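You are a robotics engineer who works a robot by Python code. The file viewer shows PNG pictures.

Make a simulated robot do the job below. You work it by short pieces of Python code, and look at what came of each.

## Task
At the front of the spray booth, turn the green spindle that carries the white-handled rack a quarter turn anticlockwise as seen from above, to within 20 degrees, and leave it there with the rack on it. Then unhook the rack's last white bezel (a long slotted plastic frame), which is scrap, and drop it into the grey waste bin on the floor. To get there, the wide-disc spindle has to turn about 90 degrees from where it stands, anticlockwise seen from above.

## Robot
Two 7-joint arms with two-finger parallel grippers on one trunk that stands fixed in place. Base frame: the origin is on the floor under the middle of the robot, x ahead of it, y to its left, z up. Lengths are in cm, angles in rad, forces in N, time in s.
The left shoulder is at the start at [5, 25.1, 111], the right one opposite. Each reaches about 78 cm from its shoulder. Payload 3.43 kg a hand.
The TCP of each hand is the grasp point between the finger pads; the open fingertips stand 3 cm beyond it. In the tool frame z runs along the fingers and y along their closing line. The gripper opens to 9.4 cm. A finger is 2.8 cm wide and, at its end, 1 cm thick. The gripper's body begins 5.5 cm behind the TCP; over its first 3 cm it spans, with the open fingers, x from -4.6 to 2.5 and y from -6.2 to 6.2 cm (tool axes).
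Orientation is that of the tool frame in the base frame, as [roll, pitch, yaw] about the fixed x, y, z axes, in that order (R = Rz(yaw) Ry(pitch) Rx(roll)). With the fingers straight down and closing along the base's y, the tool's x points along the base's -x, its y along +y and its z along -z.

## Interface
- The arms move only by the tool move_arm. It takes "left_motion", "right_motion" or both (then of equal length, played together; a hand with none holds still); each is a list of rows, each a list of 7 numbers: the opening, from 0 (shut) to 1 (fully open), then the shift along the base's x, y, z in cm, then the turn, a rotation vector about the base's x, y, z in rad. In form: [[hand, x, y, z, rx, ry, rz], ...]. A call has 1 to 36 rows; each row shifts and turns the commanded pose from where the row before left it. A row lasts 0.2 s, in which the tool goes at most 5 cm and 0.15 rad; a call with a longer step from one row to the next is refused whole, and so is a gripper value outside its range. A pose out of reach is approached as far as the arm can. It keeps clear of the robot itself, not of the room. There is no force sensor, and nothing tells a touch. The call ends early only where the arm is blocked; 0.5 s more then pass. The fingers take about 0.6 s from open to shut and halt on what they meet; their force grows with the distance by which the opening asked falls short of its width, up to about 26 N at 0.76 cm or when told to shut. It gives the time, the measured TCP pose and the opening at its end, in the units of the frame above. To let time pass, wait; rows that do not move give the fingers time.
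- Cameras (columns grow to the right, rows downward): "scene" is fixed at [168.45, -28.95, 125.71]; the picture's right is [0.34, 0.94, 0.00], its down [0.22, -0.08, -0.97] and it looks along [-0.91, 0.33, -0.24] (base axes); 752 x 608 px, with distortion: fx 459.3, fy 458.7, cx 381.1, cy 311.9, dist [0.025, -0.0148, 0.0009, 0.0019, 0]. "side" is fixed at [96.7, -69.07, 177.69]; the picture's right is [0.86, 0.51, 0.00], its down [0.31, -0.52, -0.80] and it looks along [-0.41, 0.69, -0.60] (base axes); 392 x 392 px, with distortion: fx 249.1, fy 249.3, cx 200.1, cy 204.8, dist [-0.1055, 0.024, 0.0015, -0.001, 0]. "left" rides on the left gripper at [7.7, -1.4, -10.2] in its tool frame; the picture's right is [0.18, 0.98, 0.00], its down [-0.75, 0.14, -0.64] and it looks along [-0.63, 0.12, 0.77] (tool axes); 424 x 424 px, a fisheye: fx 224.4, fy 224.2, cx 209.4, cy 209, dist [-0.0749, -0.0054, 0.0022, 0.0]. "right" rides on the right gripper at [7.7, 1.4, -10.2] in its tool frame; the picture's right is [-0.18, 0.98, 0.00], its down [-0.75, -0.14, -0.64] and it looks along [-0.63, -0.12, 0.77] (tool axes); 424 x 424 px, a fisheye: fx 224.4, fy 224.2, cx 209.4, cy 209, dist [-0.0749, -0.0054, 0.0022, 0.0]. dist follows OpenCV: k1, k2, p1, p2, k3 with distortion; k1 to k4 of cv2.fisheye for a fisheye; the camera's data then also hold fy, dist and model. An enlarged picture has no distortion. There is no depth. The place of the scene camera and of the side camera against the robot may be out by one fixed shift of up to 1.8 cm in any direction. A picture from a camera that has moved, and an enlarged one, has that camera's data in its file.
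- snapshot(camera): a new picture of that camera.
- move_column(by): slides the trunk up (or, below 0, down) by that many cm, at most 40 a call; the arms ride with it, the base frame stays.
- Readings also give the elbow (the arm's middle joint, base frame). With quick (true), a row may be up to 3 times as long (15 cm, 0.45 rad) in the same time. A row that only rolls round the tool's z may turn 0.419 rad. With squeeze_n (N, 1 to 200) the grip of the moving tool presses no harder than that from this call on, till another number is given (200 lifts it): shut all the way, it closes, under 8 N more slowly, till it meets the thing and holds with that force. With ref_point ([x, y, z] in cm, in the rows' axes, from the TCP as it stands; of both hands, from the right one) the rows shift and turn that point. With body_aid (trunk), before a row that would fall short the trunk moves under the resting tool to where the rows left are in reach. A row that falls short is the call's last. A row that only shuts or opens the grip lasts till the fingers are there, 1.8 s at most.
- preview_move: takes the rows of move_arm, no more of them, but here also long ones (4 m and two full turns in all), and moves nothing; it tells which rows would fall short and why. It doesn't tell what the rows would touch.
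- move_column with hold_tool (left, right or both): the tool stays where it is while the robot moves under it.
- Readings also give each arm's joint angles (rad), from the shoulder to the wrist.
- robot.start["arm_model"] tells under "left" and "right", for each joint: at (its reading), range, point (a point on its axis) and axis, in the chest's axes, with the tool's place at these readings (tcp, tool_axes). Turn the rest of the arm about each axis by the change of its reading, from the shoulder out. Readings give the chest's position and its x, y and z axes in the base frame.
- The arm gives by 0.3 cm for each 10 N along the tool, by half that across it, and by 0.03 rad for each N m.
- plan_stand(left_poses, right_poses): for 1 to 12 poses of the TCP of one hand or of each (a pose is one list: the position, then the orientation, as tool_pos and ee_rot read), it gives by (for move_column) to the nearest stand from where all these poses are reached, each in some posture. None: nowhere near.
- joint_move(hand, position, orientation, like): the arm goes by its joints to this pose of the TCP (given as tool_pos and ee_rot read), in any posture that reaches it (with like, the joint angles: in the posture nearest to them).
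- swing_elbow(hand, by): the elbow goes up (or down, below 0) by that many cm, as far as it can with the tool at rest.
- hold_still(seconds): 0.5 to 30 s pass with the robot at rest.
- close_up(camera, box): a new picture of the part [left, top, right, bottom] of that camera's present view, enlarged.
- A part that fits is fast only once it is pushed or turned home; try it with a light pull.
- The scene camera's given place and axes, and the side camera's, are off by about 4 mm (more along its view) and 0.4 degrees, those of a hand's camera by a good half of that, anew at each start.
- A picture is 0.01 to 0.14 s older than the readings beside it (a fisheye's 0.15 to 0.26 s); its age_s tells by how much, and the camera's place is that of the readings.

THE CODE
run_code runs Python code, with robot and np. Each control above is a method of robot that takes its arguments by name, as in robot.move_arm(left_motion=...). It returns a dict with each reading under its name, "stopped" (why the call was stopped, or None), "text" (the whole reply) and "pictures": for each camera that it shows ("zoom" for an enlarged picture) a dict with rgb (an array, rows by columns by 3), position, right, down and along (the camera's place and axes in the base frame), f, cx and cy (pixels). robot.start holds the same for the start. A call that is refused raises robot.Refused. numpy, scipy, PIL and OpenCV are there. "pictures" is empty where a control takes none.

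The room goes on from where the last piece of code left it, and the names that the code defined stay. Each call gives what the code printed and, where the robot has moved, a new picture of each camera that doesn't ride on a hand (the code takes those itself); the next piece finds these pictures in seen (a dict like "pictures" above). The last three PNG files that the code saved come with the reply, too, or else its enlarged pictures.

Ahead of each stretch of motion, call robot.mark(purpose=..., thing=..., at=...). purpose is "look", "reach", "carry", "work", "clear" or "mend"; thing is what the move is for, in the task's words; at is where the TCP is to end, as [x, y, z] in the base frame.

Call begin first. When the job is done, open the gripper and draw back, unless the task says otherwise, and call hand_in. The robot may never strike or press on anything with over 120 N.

Request:
begin()

```text
The code runs in /workdir/runs/start0.
time: 0.0
left_tool_pos: [37.53, 25.12, 124.11]
left_ee_rot: [3.142, 0.002, 3.14]
left_opening: 9.4
left_joint angles: [2.503, 0.717, -1.801, 1.489, -0.887, 2.011, -2.295]
left_elbow: [19.7, 43.25, 129.58]
right_tool_pos: [37.65, -25.08, 111.58]
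right_ee_rot: [3.141, -0.001, 3.14]
right_opening: 9.39
right_joint angles: [1.876, 0.894, -1.274, 1.869, -1.199, 2.011, -2.051]
right_elbow: [23.93, -47.07, 117.51]
trunk travel left (down, up): [-32.5, 10.7]
chest position: [0.03, -0.01, 110.88]
chest axes: [[1.0, 0.0, 0.0], [0.0, 1.0, 0.0], [0.0, 0.0, 1.0]]
at 0 s; pictures: scene, side
```

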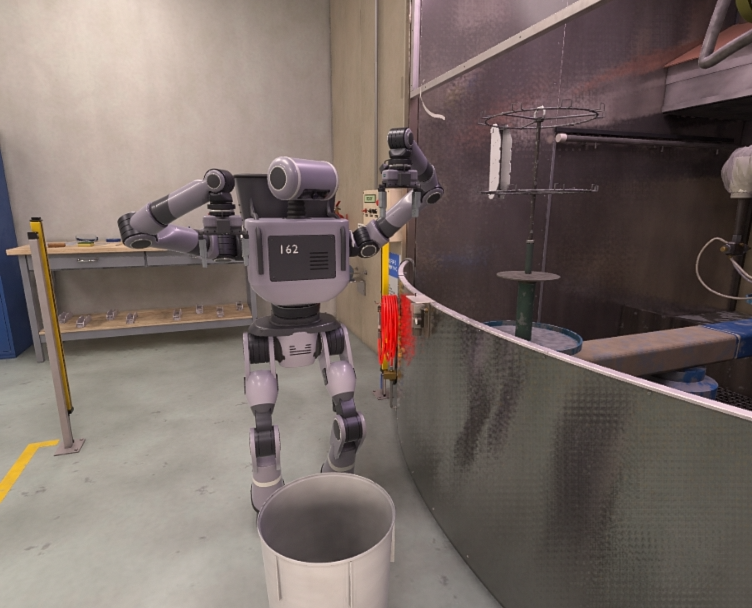

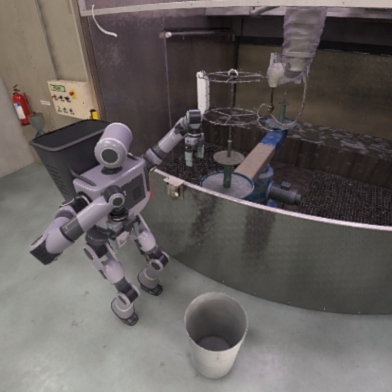

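```python
import os, json
from PIL import Image
print(os.getcwd())
print({k:v for k,v in robot.start.items() if k not in ('pictures',)})
for k,v in robot.start['pictures'].items():
    print(k,{a:b for a,b in v.items() if a!='rgb'})
def save(p,name):
    Image.fromarray(np.asarray(p['rgb']).astype(np.uint8)).save(name)
z1=robot.close_up(camera='scene',box=[460,80,630,230])
save(z1['pictures']['zoom'],'z1.png')
z2=robot.close_up(camera='scene',box=[450,220,620,380])
save(z2['pictures']['zoom'],'z2.png')
z3=robot.close_up(camera='side',box=[170,55,310,215])
save(z3['pictures']['zoom'],'z3.png')
for z in (z1,z2,z3):
    print({a:b for a,b in z['pictures']['zoom'].items() if a!='rgb'}, z['pictures']['zoom']['rgb'].shape)
```

```text
/workdir/runs/start0
{'stopped': None, 'text': 'time: 0.0\nleft_tool_pos: [37.53, 25.12, 124.11]\nleft_ee_rot: [3.142, 0.002, 3.14]\nleft_opening: 9.4\nleft_joint angles: [2.503, 0.717, -1.801, 1.489, -0.887, 2.011, -2.295]\nleft_elbow: [19.7, 43.25, 129.58]\nright_tool_pos: [37.65, -25.08, 111.58]\nright_ee_rot: [3.141, -0.001, 3.14]\nright_opening: 9.39\nright_joint angles: [1.876, 0.894, -1.274, 1.869, -1.199, 2.011, -2.051]\nright_elbow: [23.93, -47.07, 117.51]\ntrunk travel left (down, up): [-32.5, 10.7]\nchest position: [0.03, -0.01, 110.88]\nchest axes: [[1.0, 0.0, 0.0], [0.0, 1.0, 0.0], [0.0, 0.0, 1.0]]', 'time': 0.0, 'left_tool_pos': [37.53, 25.12, 124.11], 'left_ee_rot': [3.142, 0.002, 3.14], 'left_opening': 9.4, 'left_joint angles': [2.503, 0.717, -1.801, 1.489, -0.887, 2.011, -2.295], 'left_elbow': [19.7, 43.25, 129.58], 'right_tool_pos': [37.65, -25.08, 111.58], 'right_ee_rot': [3.141, -0.001, 3.14], 'right_opening': 9.39, 'right_joint angles': [1.876, 0.894, -1.274, 1.869, -1.199, 2.011, -2.051], 'right_elbow': [23.93, -47.07, 117.51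], 'trunk travel left (down, up)': [-32.5, 10.7], 'chest position': [0.03, -0.01, 110.88], 'chest axes': [[1.0, 0.0, 0.0], [0.0, 1.0, 0.0], [0.0, 0.0, 1.0]], 'arm_model': {'left': {'at': [2.5021, 0.71716, -1.80101, 1.48929, -0.88663, 2.00992, -2.29511], 'range': [[-1.15192, 2.96706], [-0.40143, 2.56563], [-2.56563, 2.56563], [0.03491, 2.51327], [-2.86234, 2.86234], [-2.00713, 2.00713], [-3.00197, 3.00197]], 'point': [[5.0, 18.67, 0.0], [5.0, 25.11, 0.0], [9.02, 30.98, 5.4], [19.52, 43.2, 18.75], [25.85, 38.39, 23.81], [37.59, 25.11, 32.14], [37.59, 25.11, 26.64]], 'axis': [[0.0, -1.0, 0.0], [-0.8024, 0.0, 0.5968], [-0.4498, -0.6572, -0.6048], [0.6917, 0.172, -0.7014], [-0.5997, 0.6779, -0.4252], [0.749, 0.6626, -0.0001], [0.0, 0.0002, 1.0]], 'slides': [False, False, False, False, False, False, False], 'tcp': [37.59, 25.11, 13.14], 'tool_axes': [[-1.0, 0.0, 0.0], [0.0, 1.0, -0.0002], [0.0, -0.0002, -1.0]]}, 'right': {'at': [1.8764, 0.89361, -1.27357, 1.87012, -1.19887, 2.00992, -2.05076], 'range': [[-1.15192, 2.96706], [-0.40143, 2.56563], [-2.56563, 2.56563], [0.03491, 2.51327], [-2.86234, 2.86234], [-2.00713, 2.00713], [-3.00197, 3.00197]], 'point': [[5.0, -18.67, 0.0], [5.0, -25.11, 0.0], [10.34, -32.07, 1.68], [24.03, -47.11, 6.62], [29.4, -40.85, 11.2], [37.59, -25.14, 19.53], [37.59, -25.14, 14.03]], 'axis': [[0.0, -1.0, 0.0], [0.3009, 0.0, -0.9537], [0.5976, -0.7793, 0.1885], [-0.5054, -0.1835, 0.8432], [0.4186, 0.8023, 0.4256], [-0.8866, 0.4625, 0.0003], [0.0, 0.0005, -1.0]], 'slides': [False, False, False, False, False, False, False], 'tcp': [37.59, -25.13, 0.53], 'tool_axes': [[-1.0, 0.0009, 0.0], [0.0009, 1.0, 0.0005], [0.0, 0.0005, -1.0]]}}}
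scene {'position': array([168.45, -28.95, 125.71]), 'right': array([0.3413, 0.94  , 0.    ]), 'down': array([ 0.2214, -0.0804, -0.9719]), 'along': array([-0.9135,  0.3317, -0.2356]), 'f': 459.3, 'cx': 381.1, 'cy': 311.9, 'fy': 458.7, 'dist': array([ 0.025 , -0.0148,  0.0009,  0.0019,  0.    ]), 'model': 'radial', 'age_s': 0.077}
right {'position': array([ 29.92, -23.75, 121.78]), 'right': array([1.844e-01, 9.828e-01, 4.000e-04]), 'down': array([ 0.7527, -0.1414,  0.643 ]), 'along': array([ 0.6321, -0.1182, -0.7658]), 'f': 224.4, 'cx': 209.4, 'cy': 209.0, 'fy': 224.2, 'dist': array([-0.0749, -0.0054,  0.0022,  0.    ]), 'model': 'fisheye', 'age_s': 0.2}
left {'position': array([ 29.99,  23.62, 134.23]), 'right': array([-0.1861,  0.9825, -0.    ]), 'down': array([0.7529, 0.1426, 0.6425]), 'along': array([ 0.6313,  0.1196, -0.7662]), 'f': 224.4, 'cx': 209.4, 'cy': 209.0, 'fy': 224.2, 'dist': array([-0.0749, -0.0054,  0.0022,  0.    ]), 'model': 'fisheye', 'age_s': 0.252}
side {'position': array([ 96.7 , -69.07, 177.69]), 'right': array([0.8575, 0.5144, 0.    ]), 'down': array([ 0.3095, -0.5159, -0.7988]), 'along': array([-0.4109,  0.685 , -0.6016]), 'f': 249.1, 'cx': 200.1, 'cy': 204.8, 'fy': 249.3, 'dist': array([-0.1055,  0.024 ,  0.0015, -0.001 ,  0.    ]), 'model': 'radial', 'age_s': 0.104}
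{'position': array([168.45, -28.95, 125.71]), 'right': array([0.3413, 0.94  , 0.    ]), 'down': array([ 0.2214, -0.0804, -0.9719]), 'along': array([-0.9135,  0.3317, -0.2356]), 'f': 1859.7, 'cx': -281.6, 'cy': 935.2, 'age_s': 0.077} (605, 752, 3)
{'position': array([168.45, -28.95, 125.71]), 'right': array([0.3413, 0.94  , 0.    ]), 'down': array([ 0.2214, -0.0804, -0.9719]), 'along': array([-0.9135,  0.3317, -0.2356]), 'f': 1738.3, 'cx': -202.3, 'cy': 347.7, 'age_s': 0.077} (605, 752, 3)
{'position': array([ 96.7 , -69.07, 177.69]), 'right': array([0.8575, 0.5144, 0.    ]), 'down': array([ 0.3095, -0.5159, -0.7988]), 'along': array([-0.4109,  0.685 , -0.6016]), 'f': 575.4, 'cx': 96.9, 'cy': 368.1, 'age_s': 0.104} (392, 392, 3)
at 0 s; pictures: z1.png, z2.png, z3.png
```

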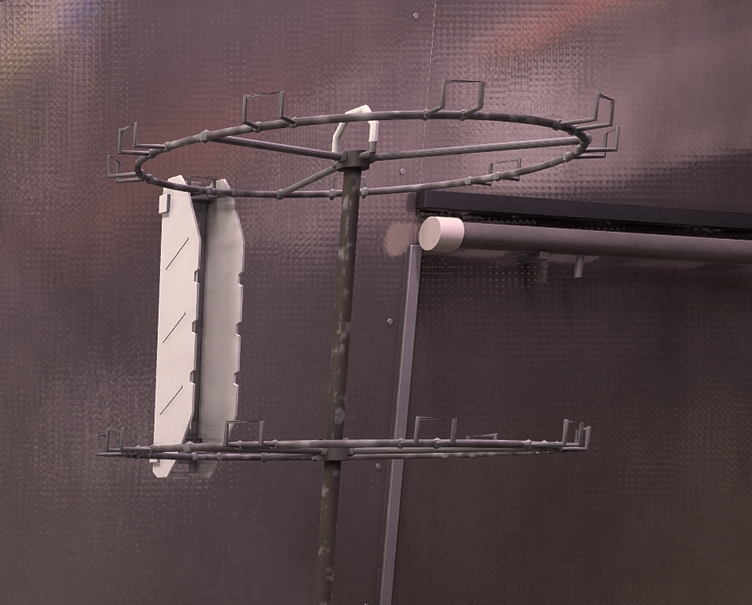

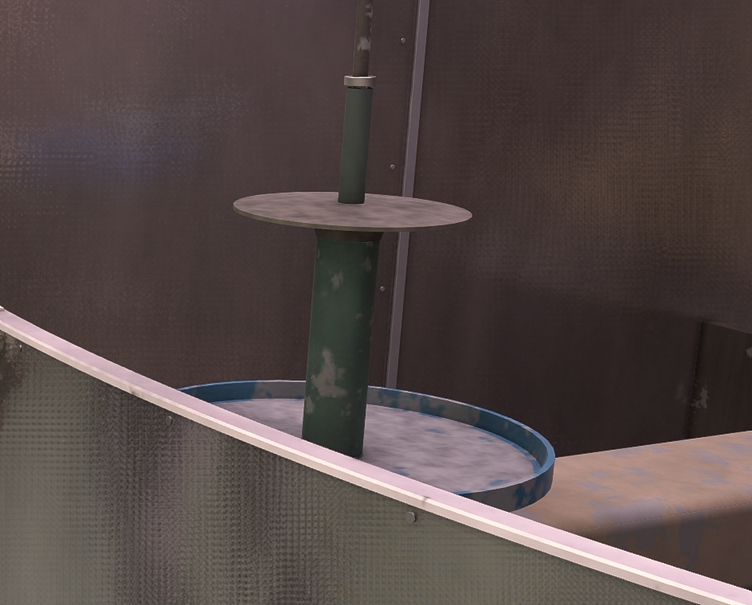

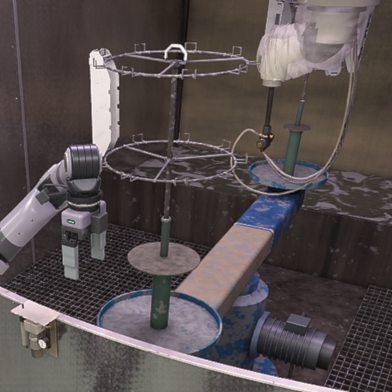

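```python
import cv2
def zoom(cam,box,name=None,scale=None):
    z=robot.close_up(camera=cam,box=box)['pictures']['zoom']
    if name:
        im=Image.fromarray(np.asarray(z['rgb']).astype(np.uint8))
        if scale: im=im.resize((int(im.width*scale),int(im.height*scale)),Image.LANCZOS)
        im.save(name)
    return z
def ray(p,u,v):
    f=p['f']; fy=p.get('fy',f)
    x=(u-p['cx'])/f; y=(v-p['cy'])/fy
    if 'dist' in p and p.get('dist') is not None:
        K=np.array([[f,0,p['cx']],[0,fy,p['cy']],[0,0,1.]])
        pt=np.array([[[u,v]]],float)
        if p['model']=='fisheye':
            x,y=cv2.fisheye.undistortPoints(pt,K,np.array(p['dist'],float).reshape(4,1))[0,0]
        else:
            x,y=cv2.undistortPoints(pt,K,np.array(p['dist'],float))[0,0]
    d=np.array(p['along'])+x*np.array(p['right'])+y*np.array(p['down'])
    return np.array(p['position'],float), d/np.linalg.norm(d)
def proj(p,P):
    P=np.atleast_2d(np.array(P,float))-np.array(p['position'])
    c=np.stack([P@p['right'],P@p['down'],P@p['along']],1)
    f=p['f']; fy=p.get('fy',f)
    K=np.array([[f,0,p['cx']],[0,fy,p['cy']],[0,0,1.]])
    if 'dist' in p and p.get('dist') is not None:
        if p['model']=='fisheye':
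            r=np.hypot(c[:,0],c[:,1]); th=np.arctan2(r,c[:,2]); k=p['dist']
            td=th*(1+k[0]*th**2+k[1]*th**4+k[2]*th**6+k[3]*th**8)
            return np.stack([p['cx']+f*td*c[:,0]/np.maximum(r,1e-9),p['cy']+fy*td*c[:,1]/np.maximum(r,1e-9)],1)
        return cv2.projectPoints(c,np.zeros(3),np.zeros(3),K,np.array(p['dist'],float))[0][:,0]
    return np.stack([p['cx']+f*c[:,0]/c[:,2],p['cy']+fy*c[:,1]/c[:,2]],1)
def tri(*rs):
    A=np.zeros((3,3));b=np.zeros(3)
    for o,d in rs:
        M=np.eye(3)-np.outer(d,d);A+=M;b+=M@o
    X=np.linalg.solve(A,b)
    return X,[round(float(np.linalg.norm((np.eye(3)-np.outer(d,d))@(X-o))),2) for o,d in rs]
def atz(r,z):
    o,d=r; return o+d*(z-o[2])/d[2]
Z1=z1['pictures']['zoom'];Z2=z2['pictures']['zoom'];Z3=z3['pictures']['zoom']
A=zoom('scene',[478,110,568,210],'a.png')
B=zoom('side',[190,62,268,130],'b.png',2)
C=zoom('side',[195,120,265,200],'c.png',2)
for z in (A,B,C): print({a:b for a,b in z.items() if a in('f','cx','cy')}, z['rgb'].shape)
```

```text
{'f': 2788.8, 'cx': -479.6, 'cy': 1221.7} (605, 752, 3)
{'f': 1197.2, 'cx': 49.8, 'cy': 736.7} (392, 392, 3)
{'f': 1193.0, 'cx': 49.4, 'cy': 414.7} (392, 392, 3)
at 0 s; pictures: a.png, b.png, c.png
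```

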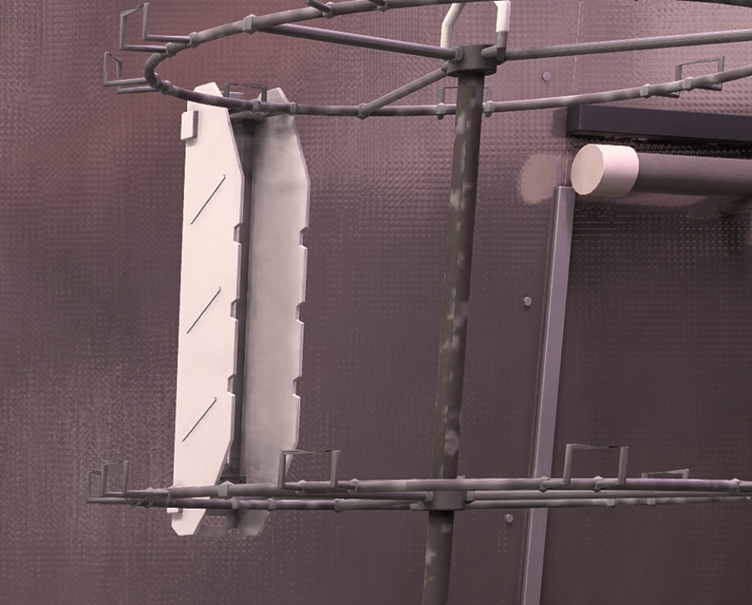

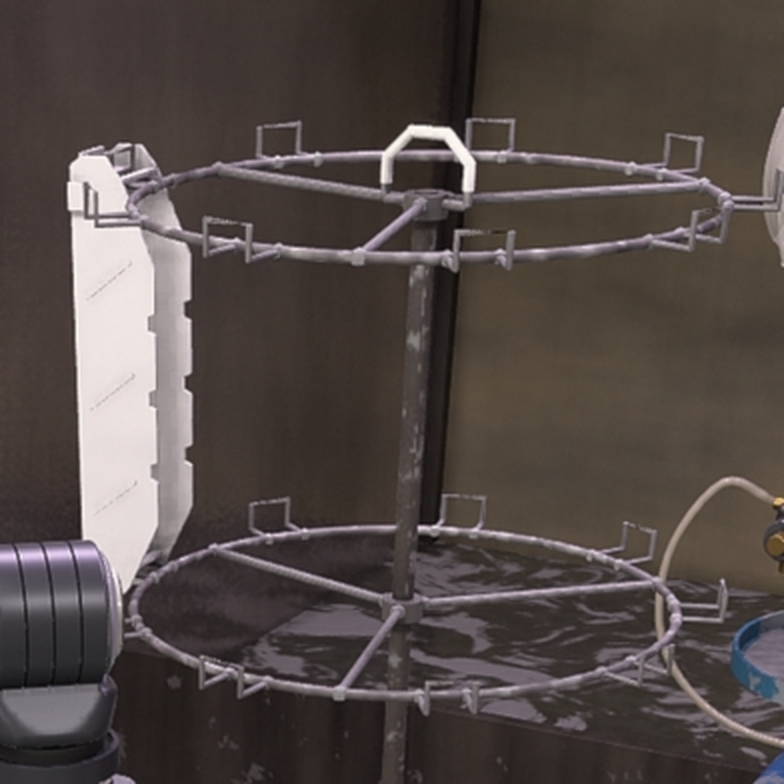

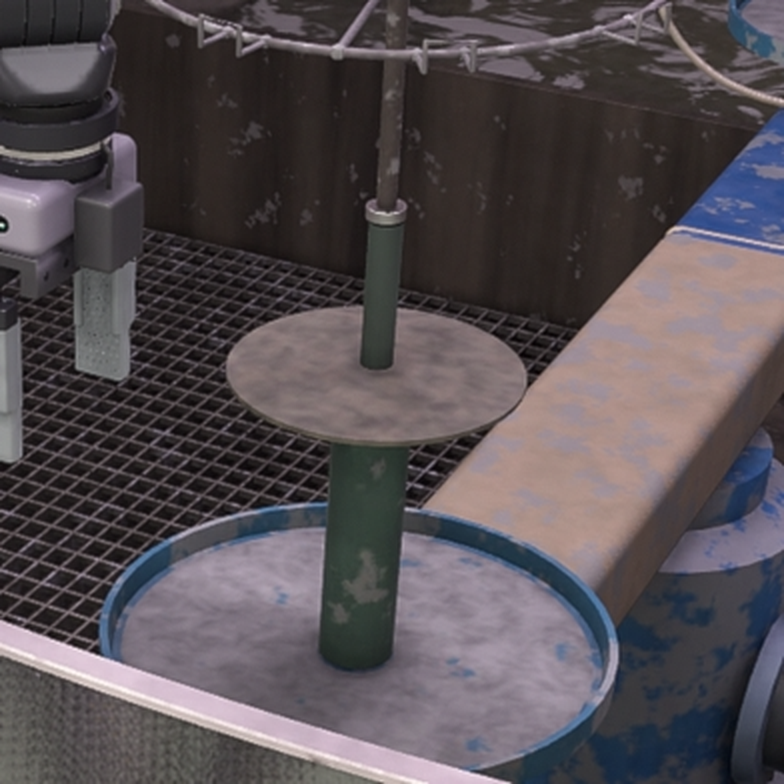

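```python
S=robot.start['pictures']['scene'];D=robot.start['pictures']['side']
def T(a,pa,b,pb): 
    X,e=tri(ray(a,*pa),ray(b,*pb)); return np.round(X,1),e
h=lambda u,v:((u+.5)/2-.5,(v+.5)/2-.5)
print('upper hub',T(Z1,(351,159),B,h(424,205)))
print('lower hub',T(Z1,(335,452),B,h(402,608)))
print('collar',T(Z2,(360,80),C,h(386,209)))
print('disc',T(Z2,(353,211),C,h(377,372)))
print('handle top',T(Z1,(358,109),B,h(429,130)))
print('tube base',T(Z2,(333,452),C,h(356,652)))
print('bezel tab',T(A,(188,125),B,h(76,195)))
print('bezel notch near',T(A,(237,233),B,h(152,322)),T(A,(235,309),B,h(153,398)),T(A,(232,384),B,h(155,469)))
print('bezel notch far',T(A,(304,236),B,h(189,308)),T(A,(301,311),B,h(189,382)),T(A,(297,386),B,h(189,454)))
print('bin')
E=zoom('scene',[240,460,420,608],'a.png')
F=zoom('side',[170,280,262,386],'b.png',2)
G=zoom('side',[130,130,320,250],'c.png',2)
```

```text
upper hub (array([ 31.5,  76.7, 152.2]), [0.29, 0.29])
lower hub (array([ 31.9,  77. , 128.6]), [0.28, 0.28])
collar (array([ 32.1,  76.9, 112. ]), [0.41, 0.41])
disc (array([32.4, 77. , 99.6]), [0.39, 0.39])
handle top (array([ 31.3,  77.2, 156. ]), [0.25, 0.25])
tube base (array([32.5, 76.7, 75.8]), [0.4, 0.4])
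bezel tab (array([  9.5,  73. , 151.4]), [0.33, 0.33])
bezel notch near (array([ 14.7,  73.6, 144.5]), [0.35, 0.35]) (array([ 14.9,  73.6, 140.1]), [0.32, 0.32]) (array([ 15. ,  73.6, 135.7]), [0.38, 0.38])
bezel notch far (array([ 14.7,  78.4, 144.5]), [0.35, 0.35]) (array([ 14.8,  78.5, 140.1]), [0.33, 0.33]) (array([ 14.9,  78.4, 135.6]), [0.33, 0.33])
bin
at 0 s; pictures: a.png, b.png, c.png
```

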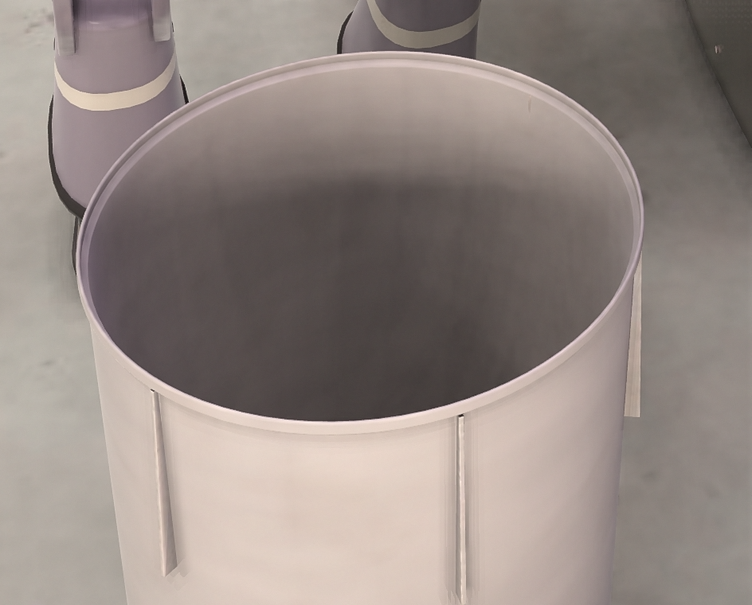

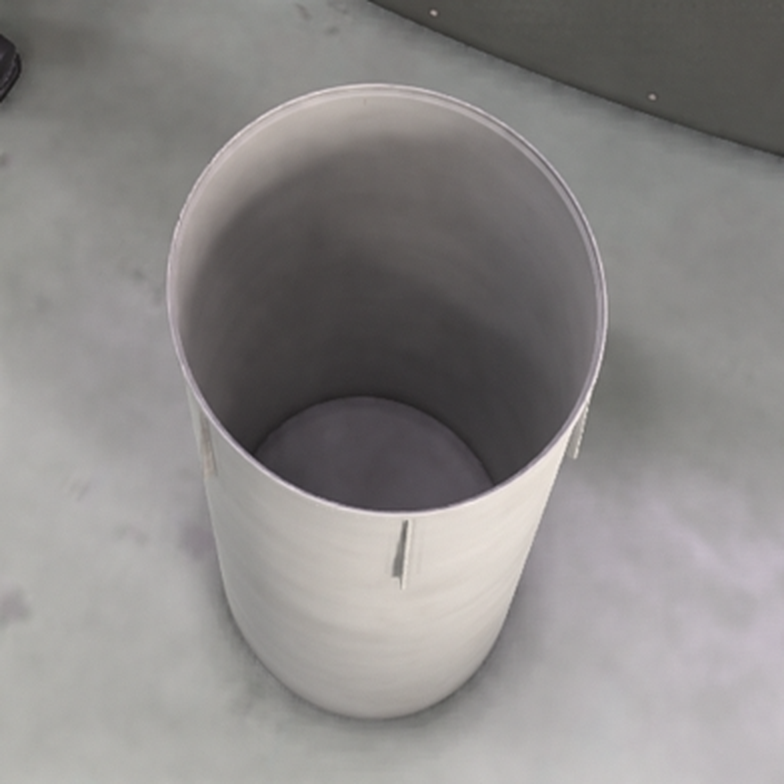

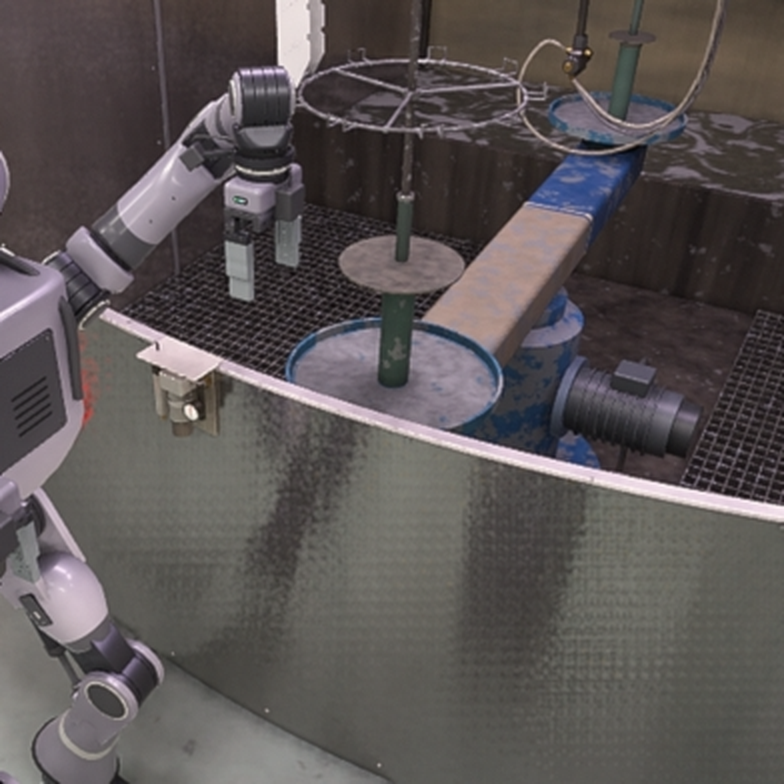

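```python
from scipy.optimize import least_squares
def fitcirc(obs,x0):
    def res(x):
        r=[]
        for p,pts in obs:
            for uv in pts:
                P=atz(ray(p,*uv),x[2]); 
                o=np.array(p['position'])
                th=np.linspace(0,2*np.pi,2000)
                Q=proj(p,np.stack([x[0]+x[3]*np.cos(th),x[1]+x[3]*np.sin(th),0*th+x[2]],1))
                d=np.hypot(*(Q-np.array(uv)).T); i=d.argmin()
                t=Q[(i+1)%2000]-Q[i-1]; t/=np.linalg.norm(t)+1e-9
                r.append(float(t[0]*(uv[1]-Q[i,1])-t[1]*(uv[0]-Q[i,0]))/p['f']*150)
        return r
    s=least_squares(res,x0,diff_step=1e-3); return np.round(s.x,2),np.round(np.abs(s.fun).max(),2)
print('bin',fitcirc([(E,[(78,262),(644,215),(380,52),(320,426),(150,390),(560,348),(185,103),(560,95)]),(F,[h(168,285),h(607,300),h(380,84),h(385,513),h(230,140),h(550,170),h(215,425),h(560,440)])],[55,0,55,17]))
print('disc',fitcirc([(Z2,[(233,206),(472,215),(352,192),(352,229)]),(C,[h(227,370),h(527,378),h(377,307),h(377,441)])],[32,77,99.6,10]))
print('upper ring',fitcirc([(Z1,[(141,168),(585,140),(400,114),(330,194),(250,127),(490,179)]),(B,[h(133,208),h(728,205),h(430,157),h(420,258),h(270,249),h(600,250)])],[32,77,152,18]))
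print('lower ring',fitcirc([(B,[h(135,608),h(677,608),h(400,697),h(380,529)]),(Z1,[(122,452),(562,446)])],[32,77,128,18]))
print('tray',fitcirc([(C,[h(101,640),h(618,660),h(370,504),h(200,531),h(540,560)]),(Z2,[(555,460),(300,381),(450,398),(500,487)])],[32,77,79,18]))
for z in (S,D): save(z,'tmp.png')
H=zoom('side',[10,90,170,230],'a.png',2)
save(robot.start['pictures']['left'],'b.png')
I=zoom('scene',[370,230,560,400],'c.png')
```

```text
bin (array([69.22, -7.13, 49.83, 16.94]), np.float64(1.04))
disc (array([32.38, 76.88, 99.81, 10.97]), np.float64(0.39))
upper ring (array([ 31.04,  77.64, 152.38,  17.65]), np.float64(0.58))
lower ring (array([ 32.19,  76.91, 128.9 ,  17.78]), np.float64(0.52))
tray (array([32.63, 76.7 , 77.75, 19.95]), np.float64(0.39))
at 0 s; pictures: a.png, b.png, c.png
```

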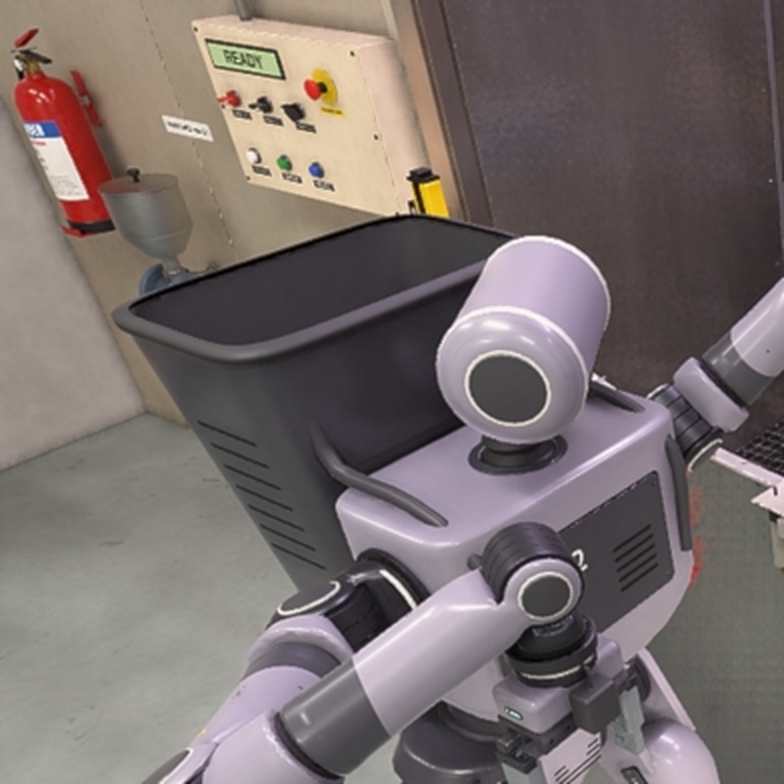

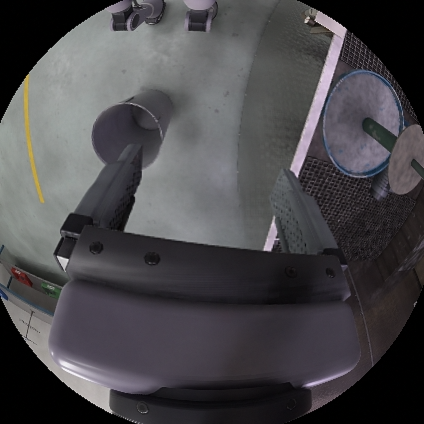

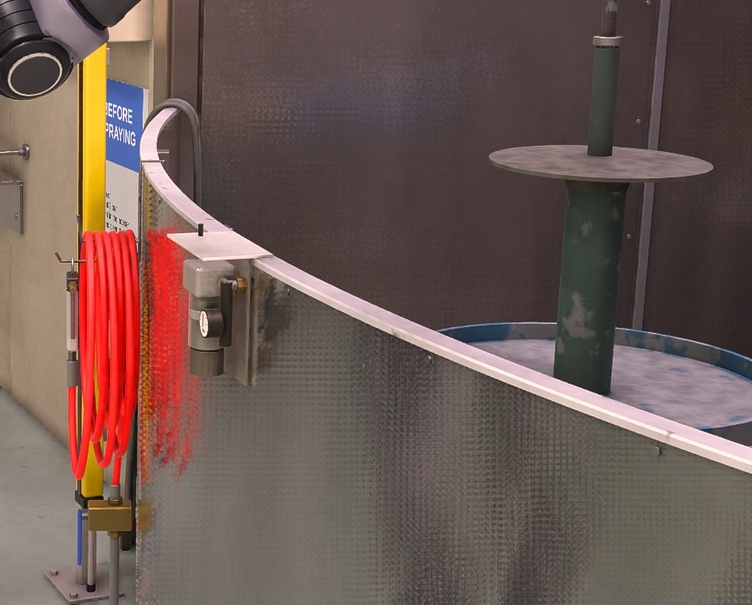

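```python
print(T(I,(222,260),G,h(190,382)),T(I,(166,234),G,h(137,355)),T(I,(270,255),G,h(220,361)))
for zz in (90,93,96):
    print(zz,[np.round(atz(ray(I,*uv),zz)[:2],0) for uv in [(272,258),(400,322),(550,385),(740,452)]])
    print(zz,[np.round(atz(ray(G,*h(*uv)),zz)[:2],0) for uv in [(105,315),(230,372),(330,403),(480,447),(620,480),(780,510)]])
L0=robot.start['pictures']['left']
J=zoom('left',[310,60,424,210],'a.png',2)
print({a:b for a,b in J.items() if a!='rgb'})
print(proj(J,[[32.4,77,99.7],[32.5,76.7,76]])*2)
K=zoom('left',[70,70,200,200],'b.png',2)
th=np.linspace(0,2*np.pi,40)
im=cv2.resize(np.ascontiguousarray(K['rgb']).astype(np.uint8),None,fx=2,fy=2)
for q in proj(K,np.stack([69.22+16.94*np.cos(th),-7.13+16.94*np.sin(th),0*th+49.83],1)): cv2.circle(im,(int(q[0]*2),int(q[1]*2)),2,(255,0,0),-1)
Image.fromarray(im).save('b.png')
im=cv2.resize(np.ascontiguousarray(J['rgb']).astype(np.uint8),None,fx=2,fy=2)
for c in [(32.38,76.88,99.81,10.97),(32.63,76.7,77.75,19.95)]:
  for q in proj(J,np.stack([c[0]+c[3]*np.cos(th),c[1]+c[3]*np.sin(th),0*th+c[2]],1)): cv2.circle(im,(int(q[0]*2),int(q[1]*2)),2,(255,0,0),-1)
Image.fromarray(im).save('a.png')
M=zoom('scene',[360,120,460,260],'c.png')
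```

```text
(array([ 9.8, 44.8, 86.5]), [0.63, 0.63]) (array([-0.8, 43.4, 88.3]), [0.39, 0.39]) (array([11.9, 50.2, 87.7]), [0.16, 0.16])
90 [array([23., 45.]), array([50., 44.]), array([70., 44.]), array([87., 47.])]
90 [array([-13.,  50.]), array([17., 45.]), array([36., 46.]), array([60., 47.]), array([80., 50.]), array([101.,  55.])]
93 [array([35., 38.]), array([60., 37.]), array([78., 38.]), array([94., 41.])]
93 [array([-9., 46.]), array([20., 41.]), array([38., 42.]), array([62., 43.]), array([81., 46.]), array([101.,  50.])]
96 [array([48., 32.]), array([70., 31.]), array([87., 32.]), array([101.,  34.])]
96 [array([-5., 42.]), array([23., 38.]), array([40., 38.]), array([63., 39.]), array([81., 42.]), array([101.,  46.])]
{'position': array([ 29.99,  23.62, 134.23]), 'right': array([-0.1861,  0.9825, -0.    ]), 'down': array([0.7529, 0.1426, 0.6425]), 'along': array([ 0.6313,  0.1196, -0.7662]), 'f': 197.0, 'cx': 1.4, 'cy': 422.2, 'age_s': 0.252}
[[598.99979805 698.10519868]
 [390.31614365 634.8081257 ]]
at 0 s; pictures: b.png, a.png, c.png
```

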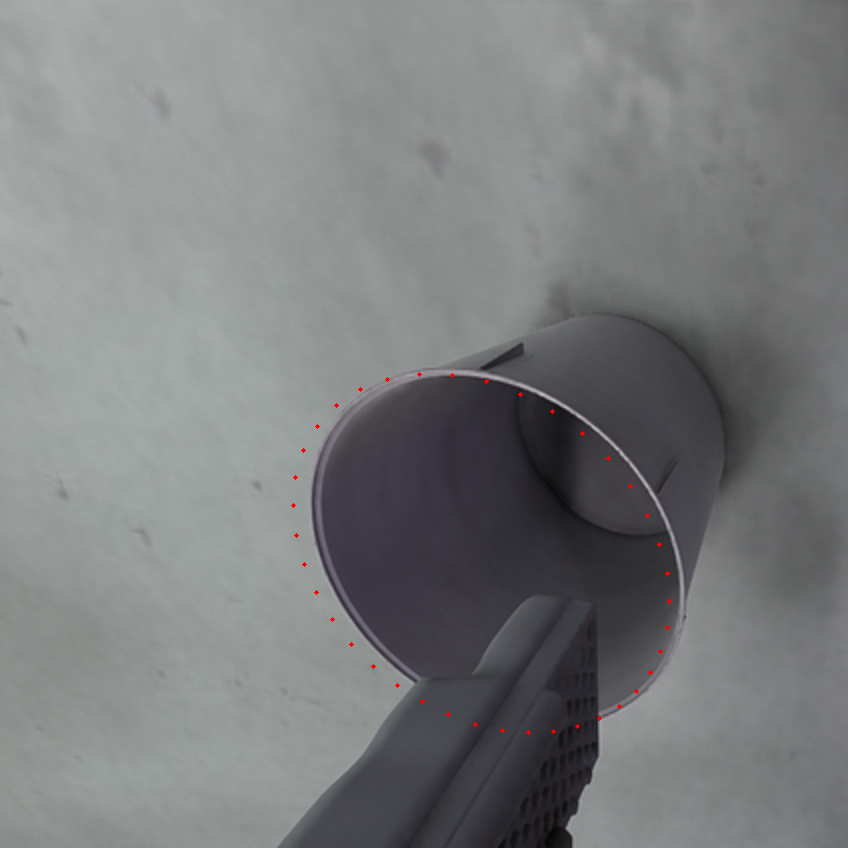

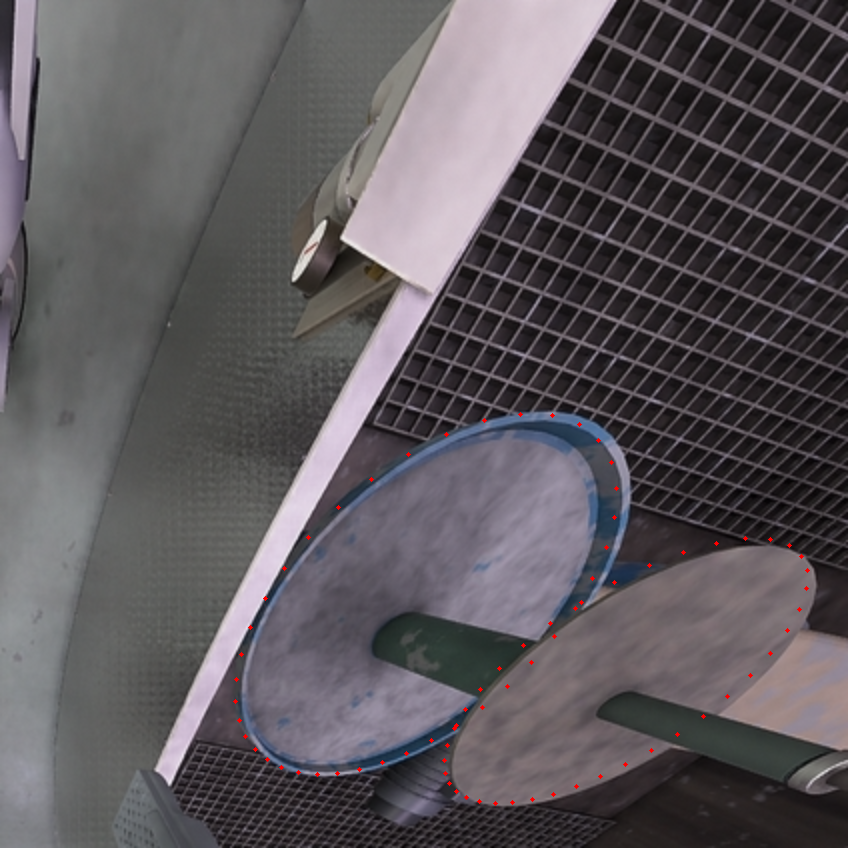

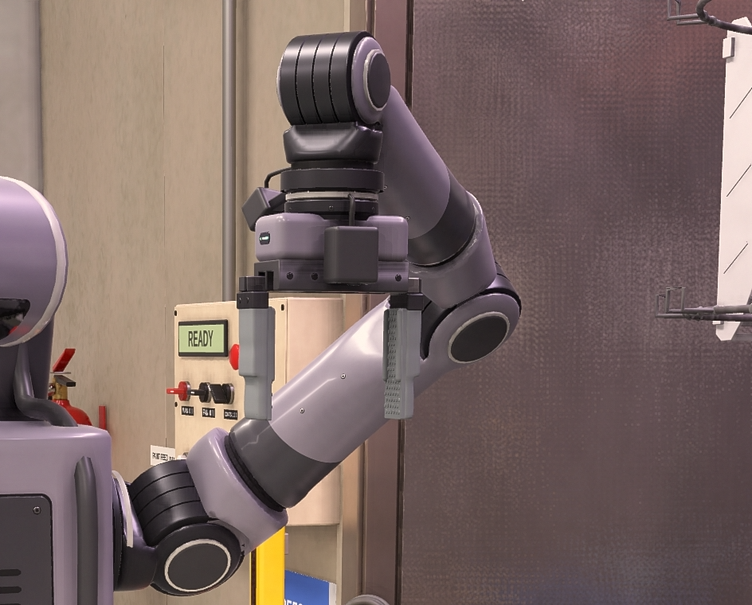

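```python
from scipy.spatial.transform import Rotation as Rot
def over(p,pts,name,s=1,col=(255,0,0)):
    im=cv2.resize(np.ascontiguousarray(p['rgb']).astype(np.uint8),None,fx=s,fy=s,interpolation=cv2.INTER_CUBIC)
    for q in proj(p,pts): cv2.circle(im,(int(round((q[0]+.5)*s-.5)),int(round((q[1]+.5)*s-.5))),2,col,-1)
    Image.fromarray(im).save(name)
def tips(pos,rpy,op):
    R=Rot.from_euler('xyz',rpy).as_matrix()
    return np.array([np.array(pos)+R@np.array([x,s*(op/2+d),3]) for x in(-1.4,1.4) for s in(-1,1) for d in(0,1)])
tl=tips(robot.start['left_tool_pos'],robot.start['left_ee_rot'],9.4)
tr=tips(robot.start['right_tool_pos'],robot.start['right_ee_rot'],9.4)
M1=zoom('scene',[370,175,440,235]);over(M1,tl,'a.png')
M2=zoom('side',[170,125,225,180]);over(M2,tl,'b.png',2)
M3=zoom('scene',[490,235,570,300],'c.png')
print(M1['f'],M2['f'],M3['f'],proj(M1,tl).round(0),(proj(M2,tl)*2).round(0))
```

```text
4640.3 1742.9 4281.9 [[211. 420.]
 [179. 420.]
 [504. 416.]
 [535. 416.]
 [177. 417.]
 [146. 417.]
 [466. 413.]
 [496. 413.]] [[326. 578.]
 [310. 590.]
 [466. 472.]
 [480. 462.]
 [257. 559.]
 [241. 570.]
 [399. 455.]
 [414. 444.]]
at 0 s; pictures: a.png, b.png, c.png
```

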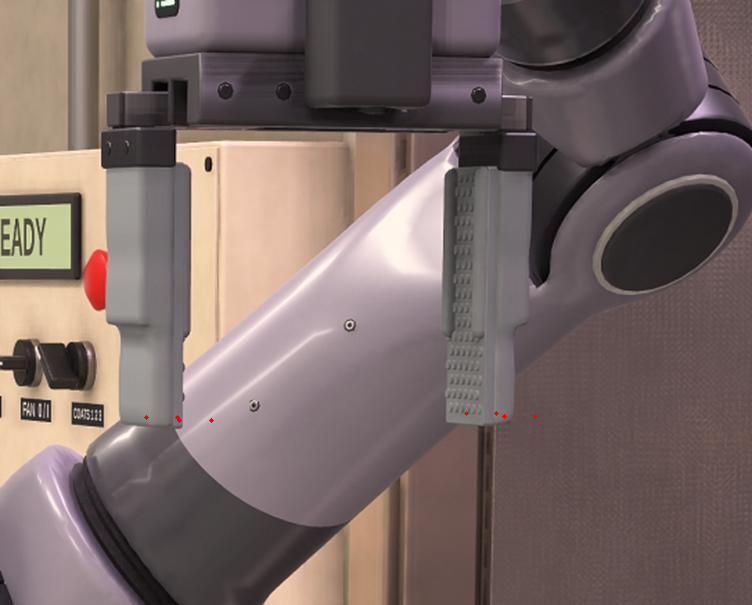

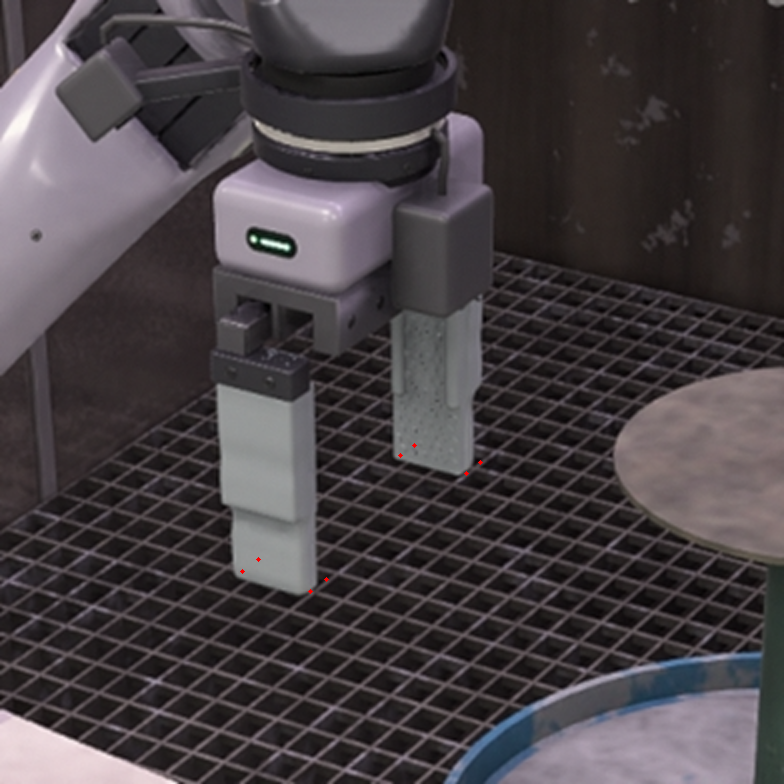

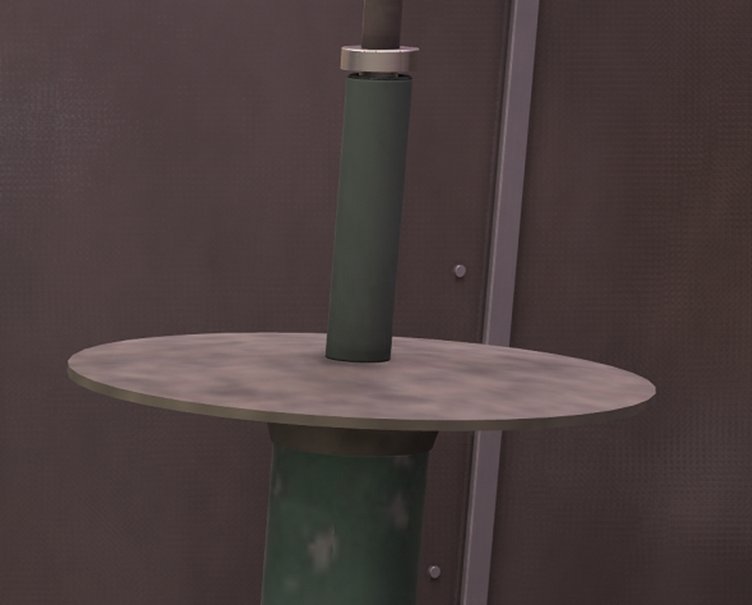

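```python
AM=robot.start['arm_model']['left']
def fk(q,chest=np.array([0.03,-0.01,110.88]),m=AM):
    Rm=np.eye(3);t=np.zeros(3);pts=[]
    for i in range(7):
        a=np.array(m['axis'][i]);a/=np.linalg.norm(a);p=np.array(m['point'][i])
        pts.append(Rm@p+t+chest)
        Ri=Rot.from_rotvec(a*(q[i]-m['at'][i])).as_matrix()
        t=t+Rm@(p-Ri@p);Rm=Rm@Ri
    return Rm@np.array(m['tcp'])+t+chest, Rm@np.array(m['tool_axes']).T, np.array(pts)
def Rtool(az,roll,el=0):
    # fingers point to azimuth az, raised by el; roll 0: camera (tool x) down
    z=np.array([np.cos(az)*np.cos(el),np.sin(az)*np.cos(el),np.sin(el)]);y=np.array([-np.sin(az),np.cos(az),0]);x=np.cross(y,z)
    return Rot.from_matrix(np.stack([x,y,z],1))*Rot.from_rotvec([0,0,roll])
def rpy(R): return R.as_euler('xyz').tolist()
def rows_from(poses,ops):
    rows=[]
    for (p0,R0),(p1,R1),o in zip(poses[:-1],poses[1:],ops):
        rows.append([float(o),*(np.array(p1)-np.array(p0)).tolist(),*(R1*R0.inv()).as_rotvec().tolist()])
    return rows
P0=np.array(robot.start['left_tool_pos']);R0=Rot.from_euler('xyz',robot.start['left_ee_rot'])
AX=np.array([32.3,77.6,99.8]);rad=np.radians
def rim(az,r,roll): return (AX-r*np.array([np.cos(az),np.sin(az),0]),Rtool(az,roll))
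for roll in (np.pi/2,-np.pi/2):
  for a0 in (20,30):
    poses=[(P0,R0),rim(rad(a0+20),22,roll),rim(rad(a0),17,roll),rim(rad(a0),9.5,roll)]+[rim(rad(a0+k*10),9.5,roll) for k in range(1,10)]+[rim(rad(a0+90),18,roll)]
    r=robot.preview_move(left_motion=rows_from(poses,[1]*30))
    print(roll,a0,Rtool(rad(a0),roll).as_matrix()[:,0].round(2),r)
```

```text
1.5707963267948966 20 [-0.34  0.94 -0.  ] {'stopped': None, 'text': 'left hand would fall short: row 1, 2, 3, 4, 5, 6, 7, 8, 9, 10, 11, 12, 13 (row 1: joint 1, 6 at its end (1 is at the shoulder); short by 33.3 cm and 1.134 rad; another posture of the arm reaches the last pose; with body_aid the robot looks for a place from which the rows are in reach)', 'left hand would fall short': 'row 1, 2, 3, 4, 5, 6, 7, 8, 9, 10, 11, 12, 13 (row 1: joint 1, 6 at its end (1 is at the shoulder); short by 33.3 cm and 1.134 rad; another posture of the arm reaches the last pose; with body_aid the robot looks for a place from which the rows are in reach)', 'pictures': {}}
1.5707963267948966 30 [-0.5   0.87 -0.  ] {'stopped': None, 'text': 'left hand would fall short: row 1, 2, 3, 4, 5, 6, 7, 8, 9, 10, 11, 12, 13 (row 1: joint 1, 6 at its end (1 is at the shoulder); short by 29.4 cm and 1.047 rad; another posture of the arm reaches the last pose; with body_aid the robot looks for a place from which the rows are in reach)', 'left hand would fall short': 'row 1, 2, 3, 4, 5, 6, 7, 8, 9, 10, 11, 12, 13 (row 1: joint 1, 6 at its end (1 is at the shoulder); short by 29.4 cm and 1.047 rad; another posture of the arm reaches the last pose; with body_aid the robot looks for a place from which the rows are in reach)', 'pictures': {}}
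-1.5707963267948966 20 [ 0.34 -0.94 -0.  ] {'stopped': None, 'text': 'left hand would fall short: row 1, 2, 3, 4, 5, 6, 7, 8, 9, 10, 11, 12, 13 (row 1: joint 2, 4 at its end (1 is at the shoulder); short by 17.3 cm and 0.873 rad; another posture of the arm reaches the last pose; with body_aid the robot looks for a place from which the rows are in reach)', 'left hand would fall short': 'row 1, 2, 3, 4, 5, 6, 7, 8, 9, 10, 11, 12, 13 (row 1: joint 2, 4 at its end (1 is at the shoulder); short by 17.3 cm and 0.873 rad; another posture of the arm reaches the last pose; with body_aid the robot looks for a place from which the rows are in reach)', 'pictures': {}}
-1.5707963267948966 30 [ 0.5  -0.87 -0.  ] {'stopped': None, 'text': 'left hand would fall short: row 1, 2, 3, 4, 5, 6, 7, 8, 9, 10, 11, 12, 13 (row 1: joint 4 at its end (1 is at the shoulder); short by 24.3 cm and 1.361 rad; another posture of the arm reaches the last pose; with body_aid the robot looks for a place from which the rows are in reach)', 'left hand would fall short': 'row 1, 2, 3, 4, 5, 6, 7, 8, 9, 10, 11, 12, 13 (row 1: joint 4 at its end (1 is at the shoulder); short by 24.3 cm and 1.361 rad; another posture of the arm reaches the last pose; with body_aid the robot looks for a place from which the rows are in reach)', 'pictures': {}}
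at 0 s; pictures: scene, side
```

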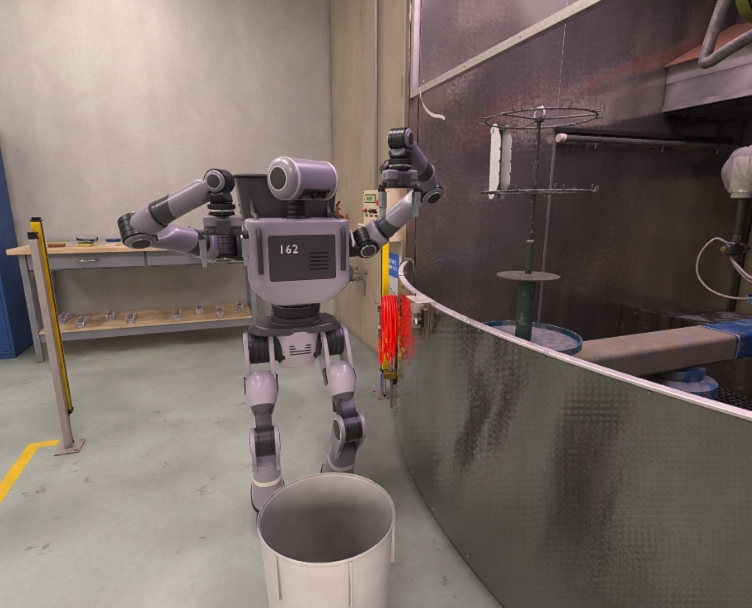

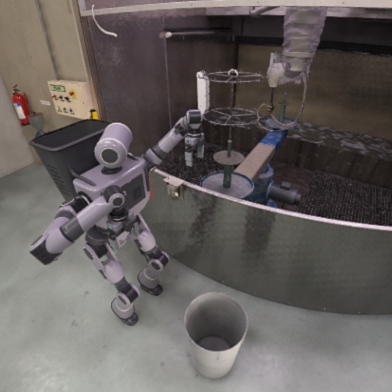

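```python
LO=np.array(AM['range'])[:,0];HI=np.array(AM['range'])[:,1]
CH=np.array([0.03,-0.01,110.88])
q0=np.array(robot.start['left_joint angles'])
print(fk(q0)[0],fk(q0)[2].round(1))
print('zero',fk(np.zeros(7))[2].round(1),fk(np.zeros(7))[0].round(1),fk(np.zeros(7))[1].round(2))
AXS=[np.array(a)/np.linalg.norm(a) for a in AM['axis']];PT=[np.array(p) for p in AM['point']]
def rodr(a,t):
    K=np.array([[0,-a[2],a[1]],[a[2],0,-a[0]],[-a[1],a[0],0]]);return np.eye(3)+np.sin(t)*K+(1-np.cos(t))*K@K
TA=Rot.from_matrix(np.array(AM['tool_axes']).T).as_matrix()
def fkj(q,ch=CH):
    Rm=np.eye(3);t=np.zeros(3);pts=[];ax=[]
    for i in range(7):
        pts.append(Rm@PT[i]+t+ch);ax.append(Rm@AXS[i])
        Ri=rodr(AXS[i],q[i]-AM['at'][i]);t=t+Rm@(PT[i]-Ri@PT[i]);Rm=Rm@Ri
    p=Rm@np.array(AM['tcp'])+t+ch;pts=np.array(pts);ax=np.array(ax)
    Jm=np.vstack([np.cross(ax,p-pts).T/30,ax.T])
    return p,Rm@TA,pts,Jm
def ik(p,R,q,ch=CH,n=60):
    q=q.copy();Rm=R.as_matrix()
    for _ in range(n):
        pp,RR,pts,Jm=fkj(q,ch)
        e=np.r_[(p-pp)/30,Rot.from_matrix(Rm@RR.T).as_rotvec()]
        if np.linalg.norm(e)<1e-4: break
        free=np.ones(7,bool)
        for _k in range(3):
            Jf=Jm*free
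            dq=Jf.T@np.linalg.solve(Jf@Jf.T+1e-3*np.eye(6),e)
            hit=((q>=HI-1e-6)&(dq>0))|((q<=LO+1e-6)&(dq<0))
            if not hit.any():break
            free&=~hit
        dq*=min(1,0.4/np.abs(dq).max());q=np.clip(q+dq,LO,HI)
    return q,np.linalg.norm(e),pts
rng=np.random.default_rng(0)
def sols(p,R,ch=CH,N=40):
    out=[]
    for _ in range(N):
        q,e,pts=ik(np.array(p),R,rng.uniform(LO,HI),ch)
        if e<1e-3: out.append((q,pts[3]))
    out.sort(key=lambda s:s[1][2]);return out
for az in (20,65,110):
    print('az',az)
    for q,el in sols(*rim(rad(az),9.5,np.pi/2))[::2]: print(q.round(2),el.round(0))
```

```text
[ 37.60319349  25.11719432 124.05407342] [[  5.   18.7 110.9]
 [  5.   25.1 110.9]
 [  9.   31.  116.3]
 [ 19.5  43.2 129.6]
 [ 25.9  38.4 134.7]
 [ 37.6  25.1 143.1]
 [ 37.6  25.1 137.6]]
zero [[  5.   18.7 110.9]
 [  5.   25.1 110.9]
 [  5.   25.1 101.9]
 [  7.   25.1  81.1]
 [  5.   25.1  71.9]
 [  5.   25.1  52.3]
 [  5.   25.1  46.8]] [ 5.  25.1 33.3] [[-1. -0. -0.]
 [-0.  1. -0.]
 [ 0. -0. -1.]]
az 20
[ 0.    0.55  1.56  1.57  1.38 -1.26 -2.56] [ 5. 42. 86.]
[-0.39  0.57  1.42  1.57 -1.43  0.92  0.59] [-4. 43. 89.]
[ 0.45  0.57  1.71  1.57 -2.13  1.62  0.44] [15. 43. 89.]
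[ 2.58  2.54 -1.78  1.57 -1.25  0.77  0.54] [-7. 44. 91.]
[-0.73  0.63  1.32  1.57  2.1  -0.64 -2.69] [-10.  44.  94.]
[ 1.    0.67  1.87  1.57 -2.67  1.95  0.08] [23. 45. 98.]
[-1.04  0.71  1.25  1.57 -0.46  0.45  0.08] [-13.  46. 100.]
[ 1.16  0.71  1.9   1.57 -2.86  2.   -0.06] [ 24.  46. 102.]
[ 1.77  0.87  1.93  1.57  2.76  1.97 -0.56] [ 23.  49. 114.]
[ 1.81  0.88  1.93  1.57  2.71  1.96 -0.59] [ 22.  49. 114.]
[ 2.06  0.94  1.9   1.57 -0.64 -1.88  2.4 ] [ 20.  50. 118.]
[-0.38  2.1  -1.42  1.57 -1.08 -1.57  2.13] [ 10.  52. 123.]
[ 2.97  1.05  1.65  1.57  1.96  1.47 -1.06] [  7.  52. 124.]
az 65
[ 0.07  0.19  1.03  2.1  -0.14 -0.74 -1.43] [ 8. 32. 82.]
[-0.17  0.35  0.92  2.1   2.86  0.8   2.12] [ 2. 37. 84.]
[-0.17  0.35  0.92  2.1   2.86  0.8   2.13] [ 2. 37. 84.]
[ 2.66  2.56 -2.3   2.1  -0.38 -0.92 -0.56] [-5. 43. 89.]
[ 2.64  2.54 -2.31  2.1  -0.39 -0.93 -0.52] [-5. 43. 89.]
[ 0.82 -0.06  1.49  2.1  -2.85  0.81  0.52] [27. 25. 91.]
[-0.59  0.66  0.83  2.1  -0.4  -0.97 -0.41] [-6. 45. 91.]
[-0.78  0.79  0.84  2.1  -0.41 -1.05 -0.2 ] [-8. 47. 96.]
[-0.81  0.81  0.84  2.1   2.74  1.06  2.98] [-8. 48. 97.]
[ 2.31  2.32 -2.29  2.1   2.74  1.07  3.  ] [-8. 48. 97.]
[ 1.87  2.12 -2.14  2.1  -0.37 -1.2   0.2 ] [ -8.  51. 106.]
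[ 1.43  0.01  1.89  2.1  -2.73  1.04 -0.23] [ 34.  27. 106.]
[ 1.64  2.05 -2.02  2.1  -0.34 -1.24  0.34] [ -7.  52. 109.]
[ 1.34  2.   -1.84  2.1  -0.31 -1.29  0.48] [ -6.  53. 113.]
[ 1.12  1.98 -1.69  2.1   2.86  1.32 -2.57] [ -4.  53. 115.]
[ 1.11  1.98 -1.68  2.1   2.86  1.32 -2.57] [ -4.  53. 115.]
[ 0.93  1.98 -1.56  2.1  -0.26 -1.34  0.65] [ -3.  53. 117.]
az 110
code8:31: RuntimeWarning: divide by zero encountered in scalar divide
  dq*=min(1,0.4/np.abs(dq).max());q=np.clip(q+dq,LO,HI)
[0.51 0.37 0.48 1.45 1.74 1.38 2.63] [20. 37. 88.]
[0.48 0.41 0.43 1.45 1.79 1.43 2.64] [19. 38. 88.]
[ 0.38  0.77  0.05  1.45 -0.92 -1.78 -0.34] [15. 46. 92.]
[ 0.94 -0.05  1.13  1.45  0.96  0.78  2.78] [30. 25. 94.]
[ 1.1  -0.1   1.33  1.45  0.63  0.66  2.97] [32. 24. 98.]
[ 1.12 -0.11  1.37  1.45  0.57  0.65  3.  ] [32. 24. 98.]
[ 1.21 -0.12  1.48  1.45 -2.78 -0.61 -0.  ] [ 33.  23. 100.]
[ 1.29 -0.13  1.58  1.45  0.16  0.58 -3.  ] [ 34.  23. 103.]
[ 1.29 -0.13  1.58  1.45  0.15  0.58 -3.  ] [ 34.  23. 103.]
[ 1.59 -0.06  1.97  1.45  2.51 -0.66  0.67] [ 35.  25. 111.]
[ 1.99  1.17 -2.55  1.45 -2.61  1.97 -2.53] [ 17.  52. 115.]
[ 2.    1.17 -2.56  1.45 -2.6   1.97 -2.53] [ 17.  52. 115.]
[ 2.    1.16 -2.57  1.45 -2.6   1.97 -2.53] [ 17.  52. 115.]
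[ 1.88  0.13  2.37  1.45 -1.24  0.95 -2.17] [ 33.  30. 118.]
[-0.98  2.5  -0.19  1.45 -1.91  1.54 -2.18] [ 26.  43. 122.]
[-0.99  2.54 -0.23  1.45 -1.87  1.5  -2.16] [ 26.  42. 123.]
at 0 s; pictures: none, as the robot has not moved
```

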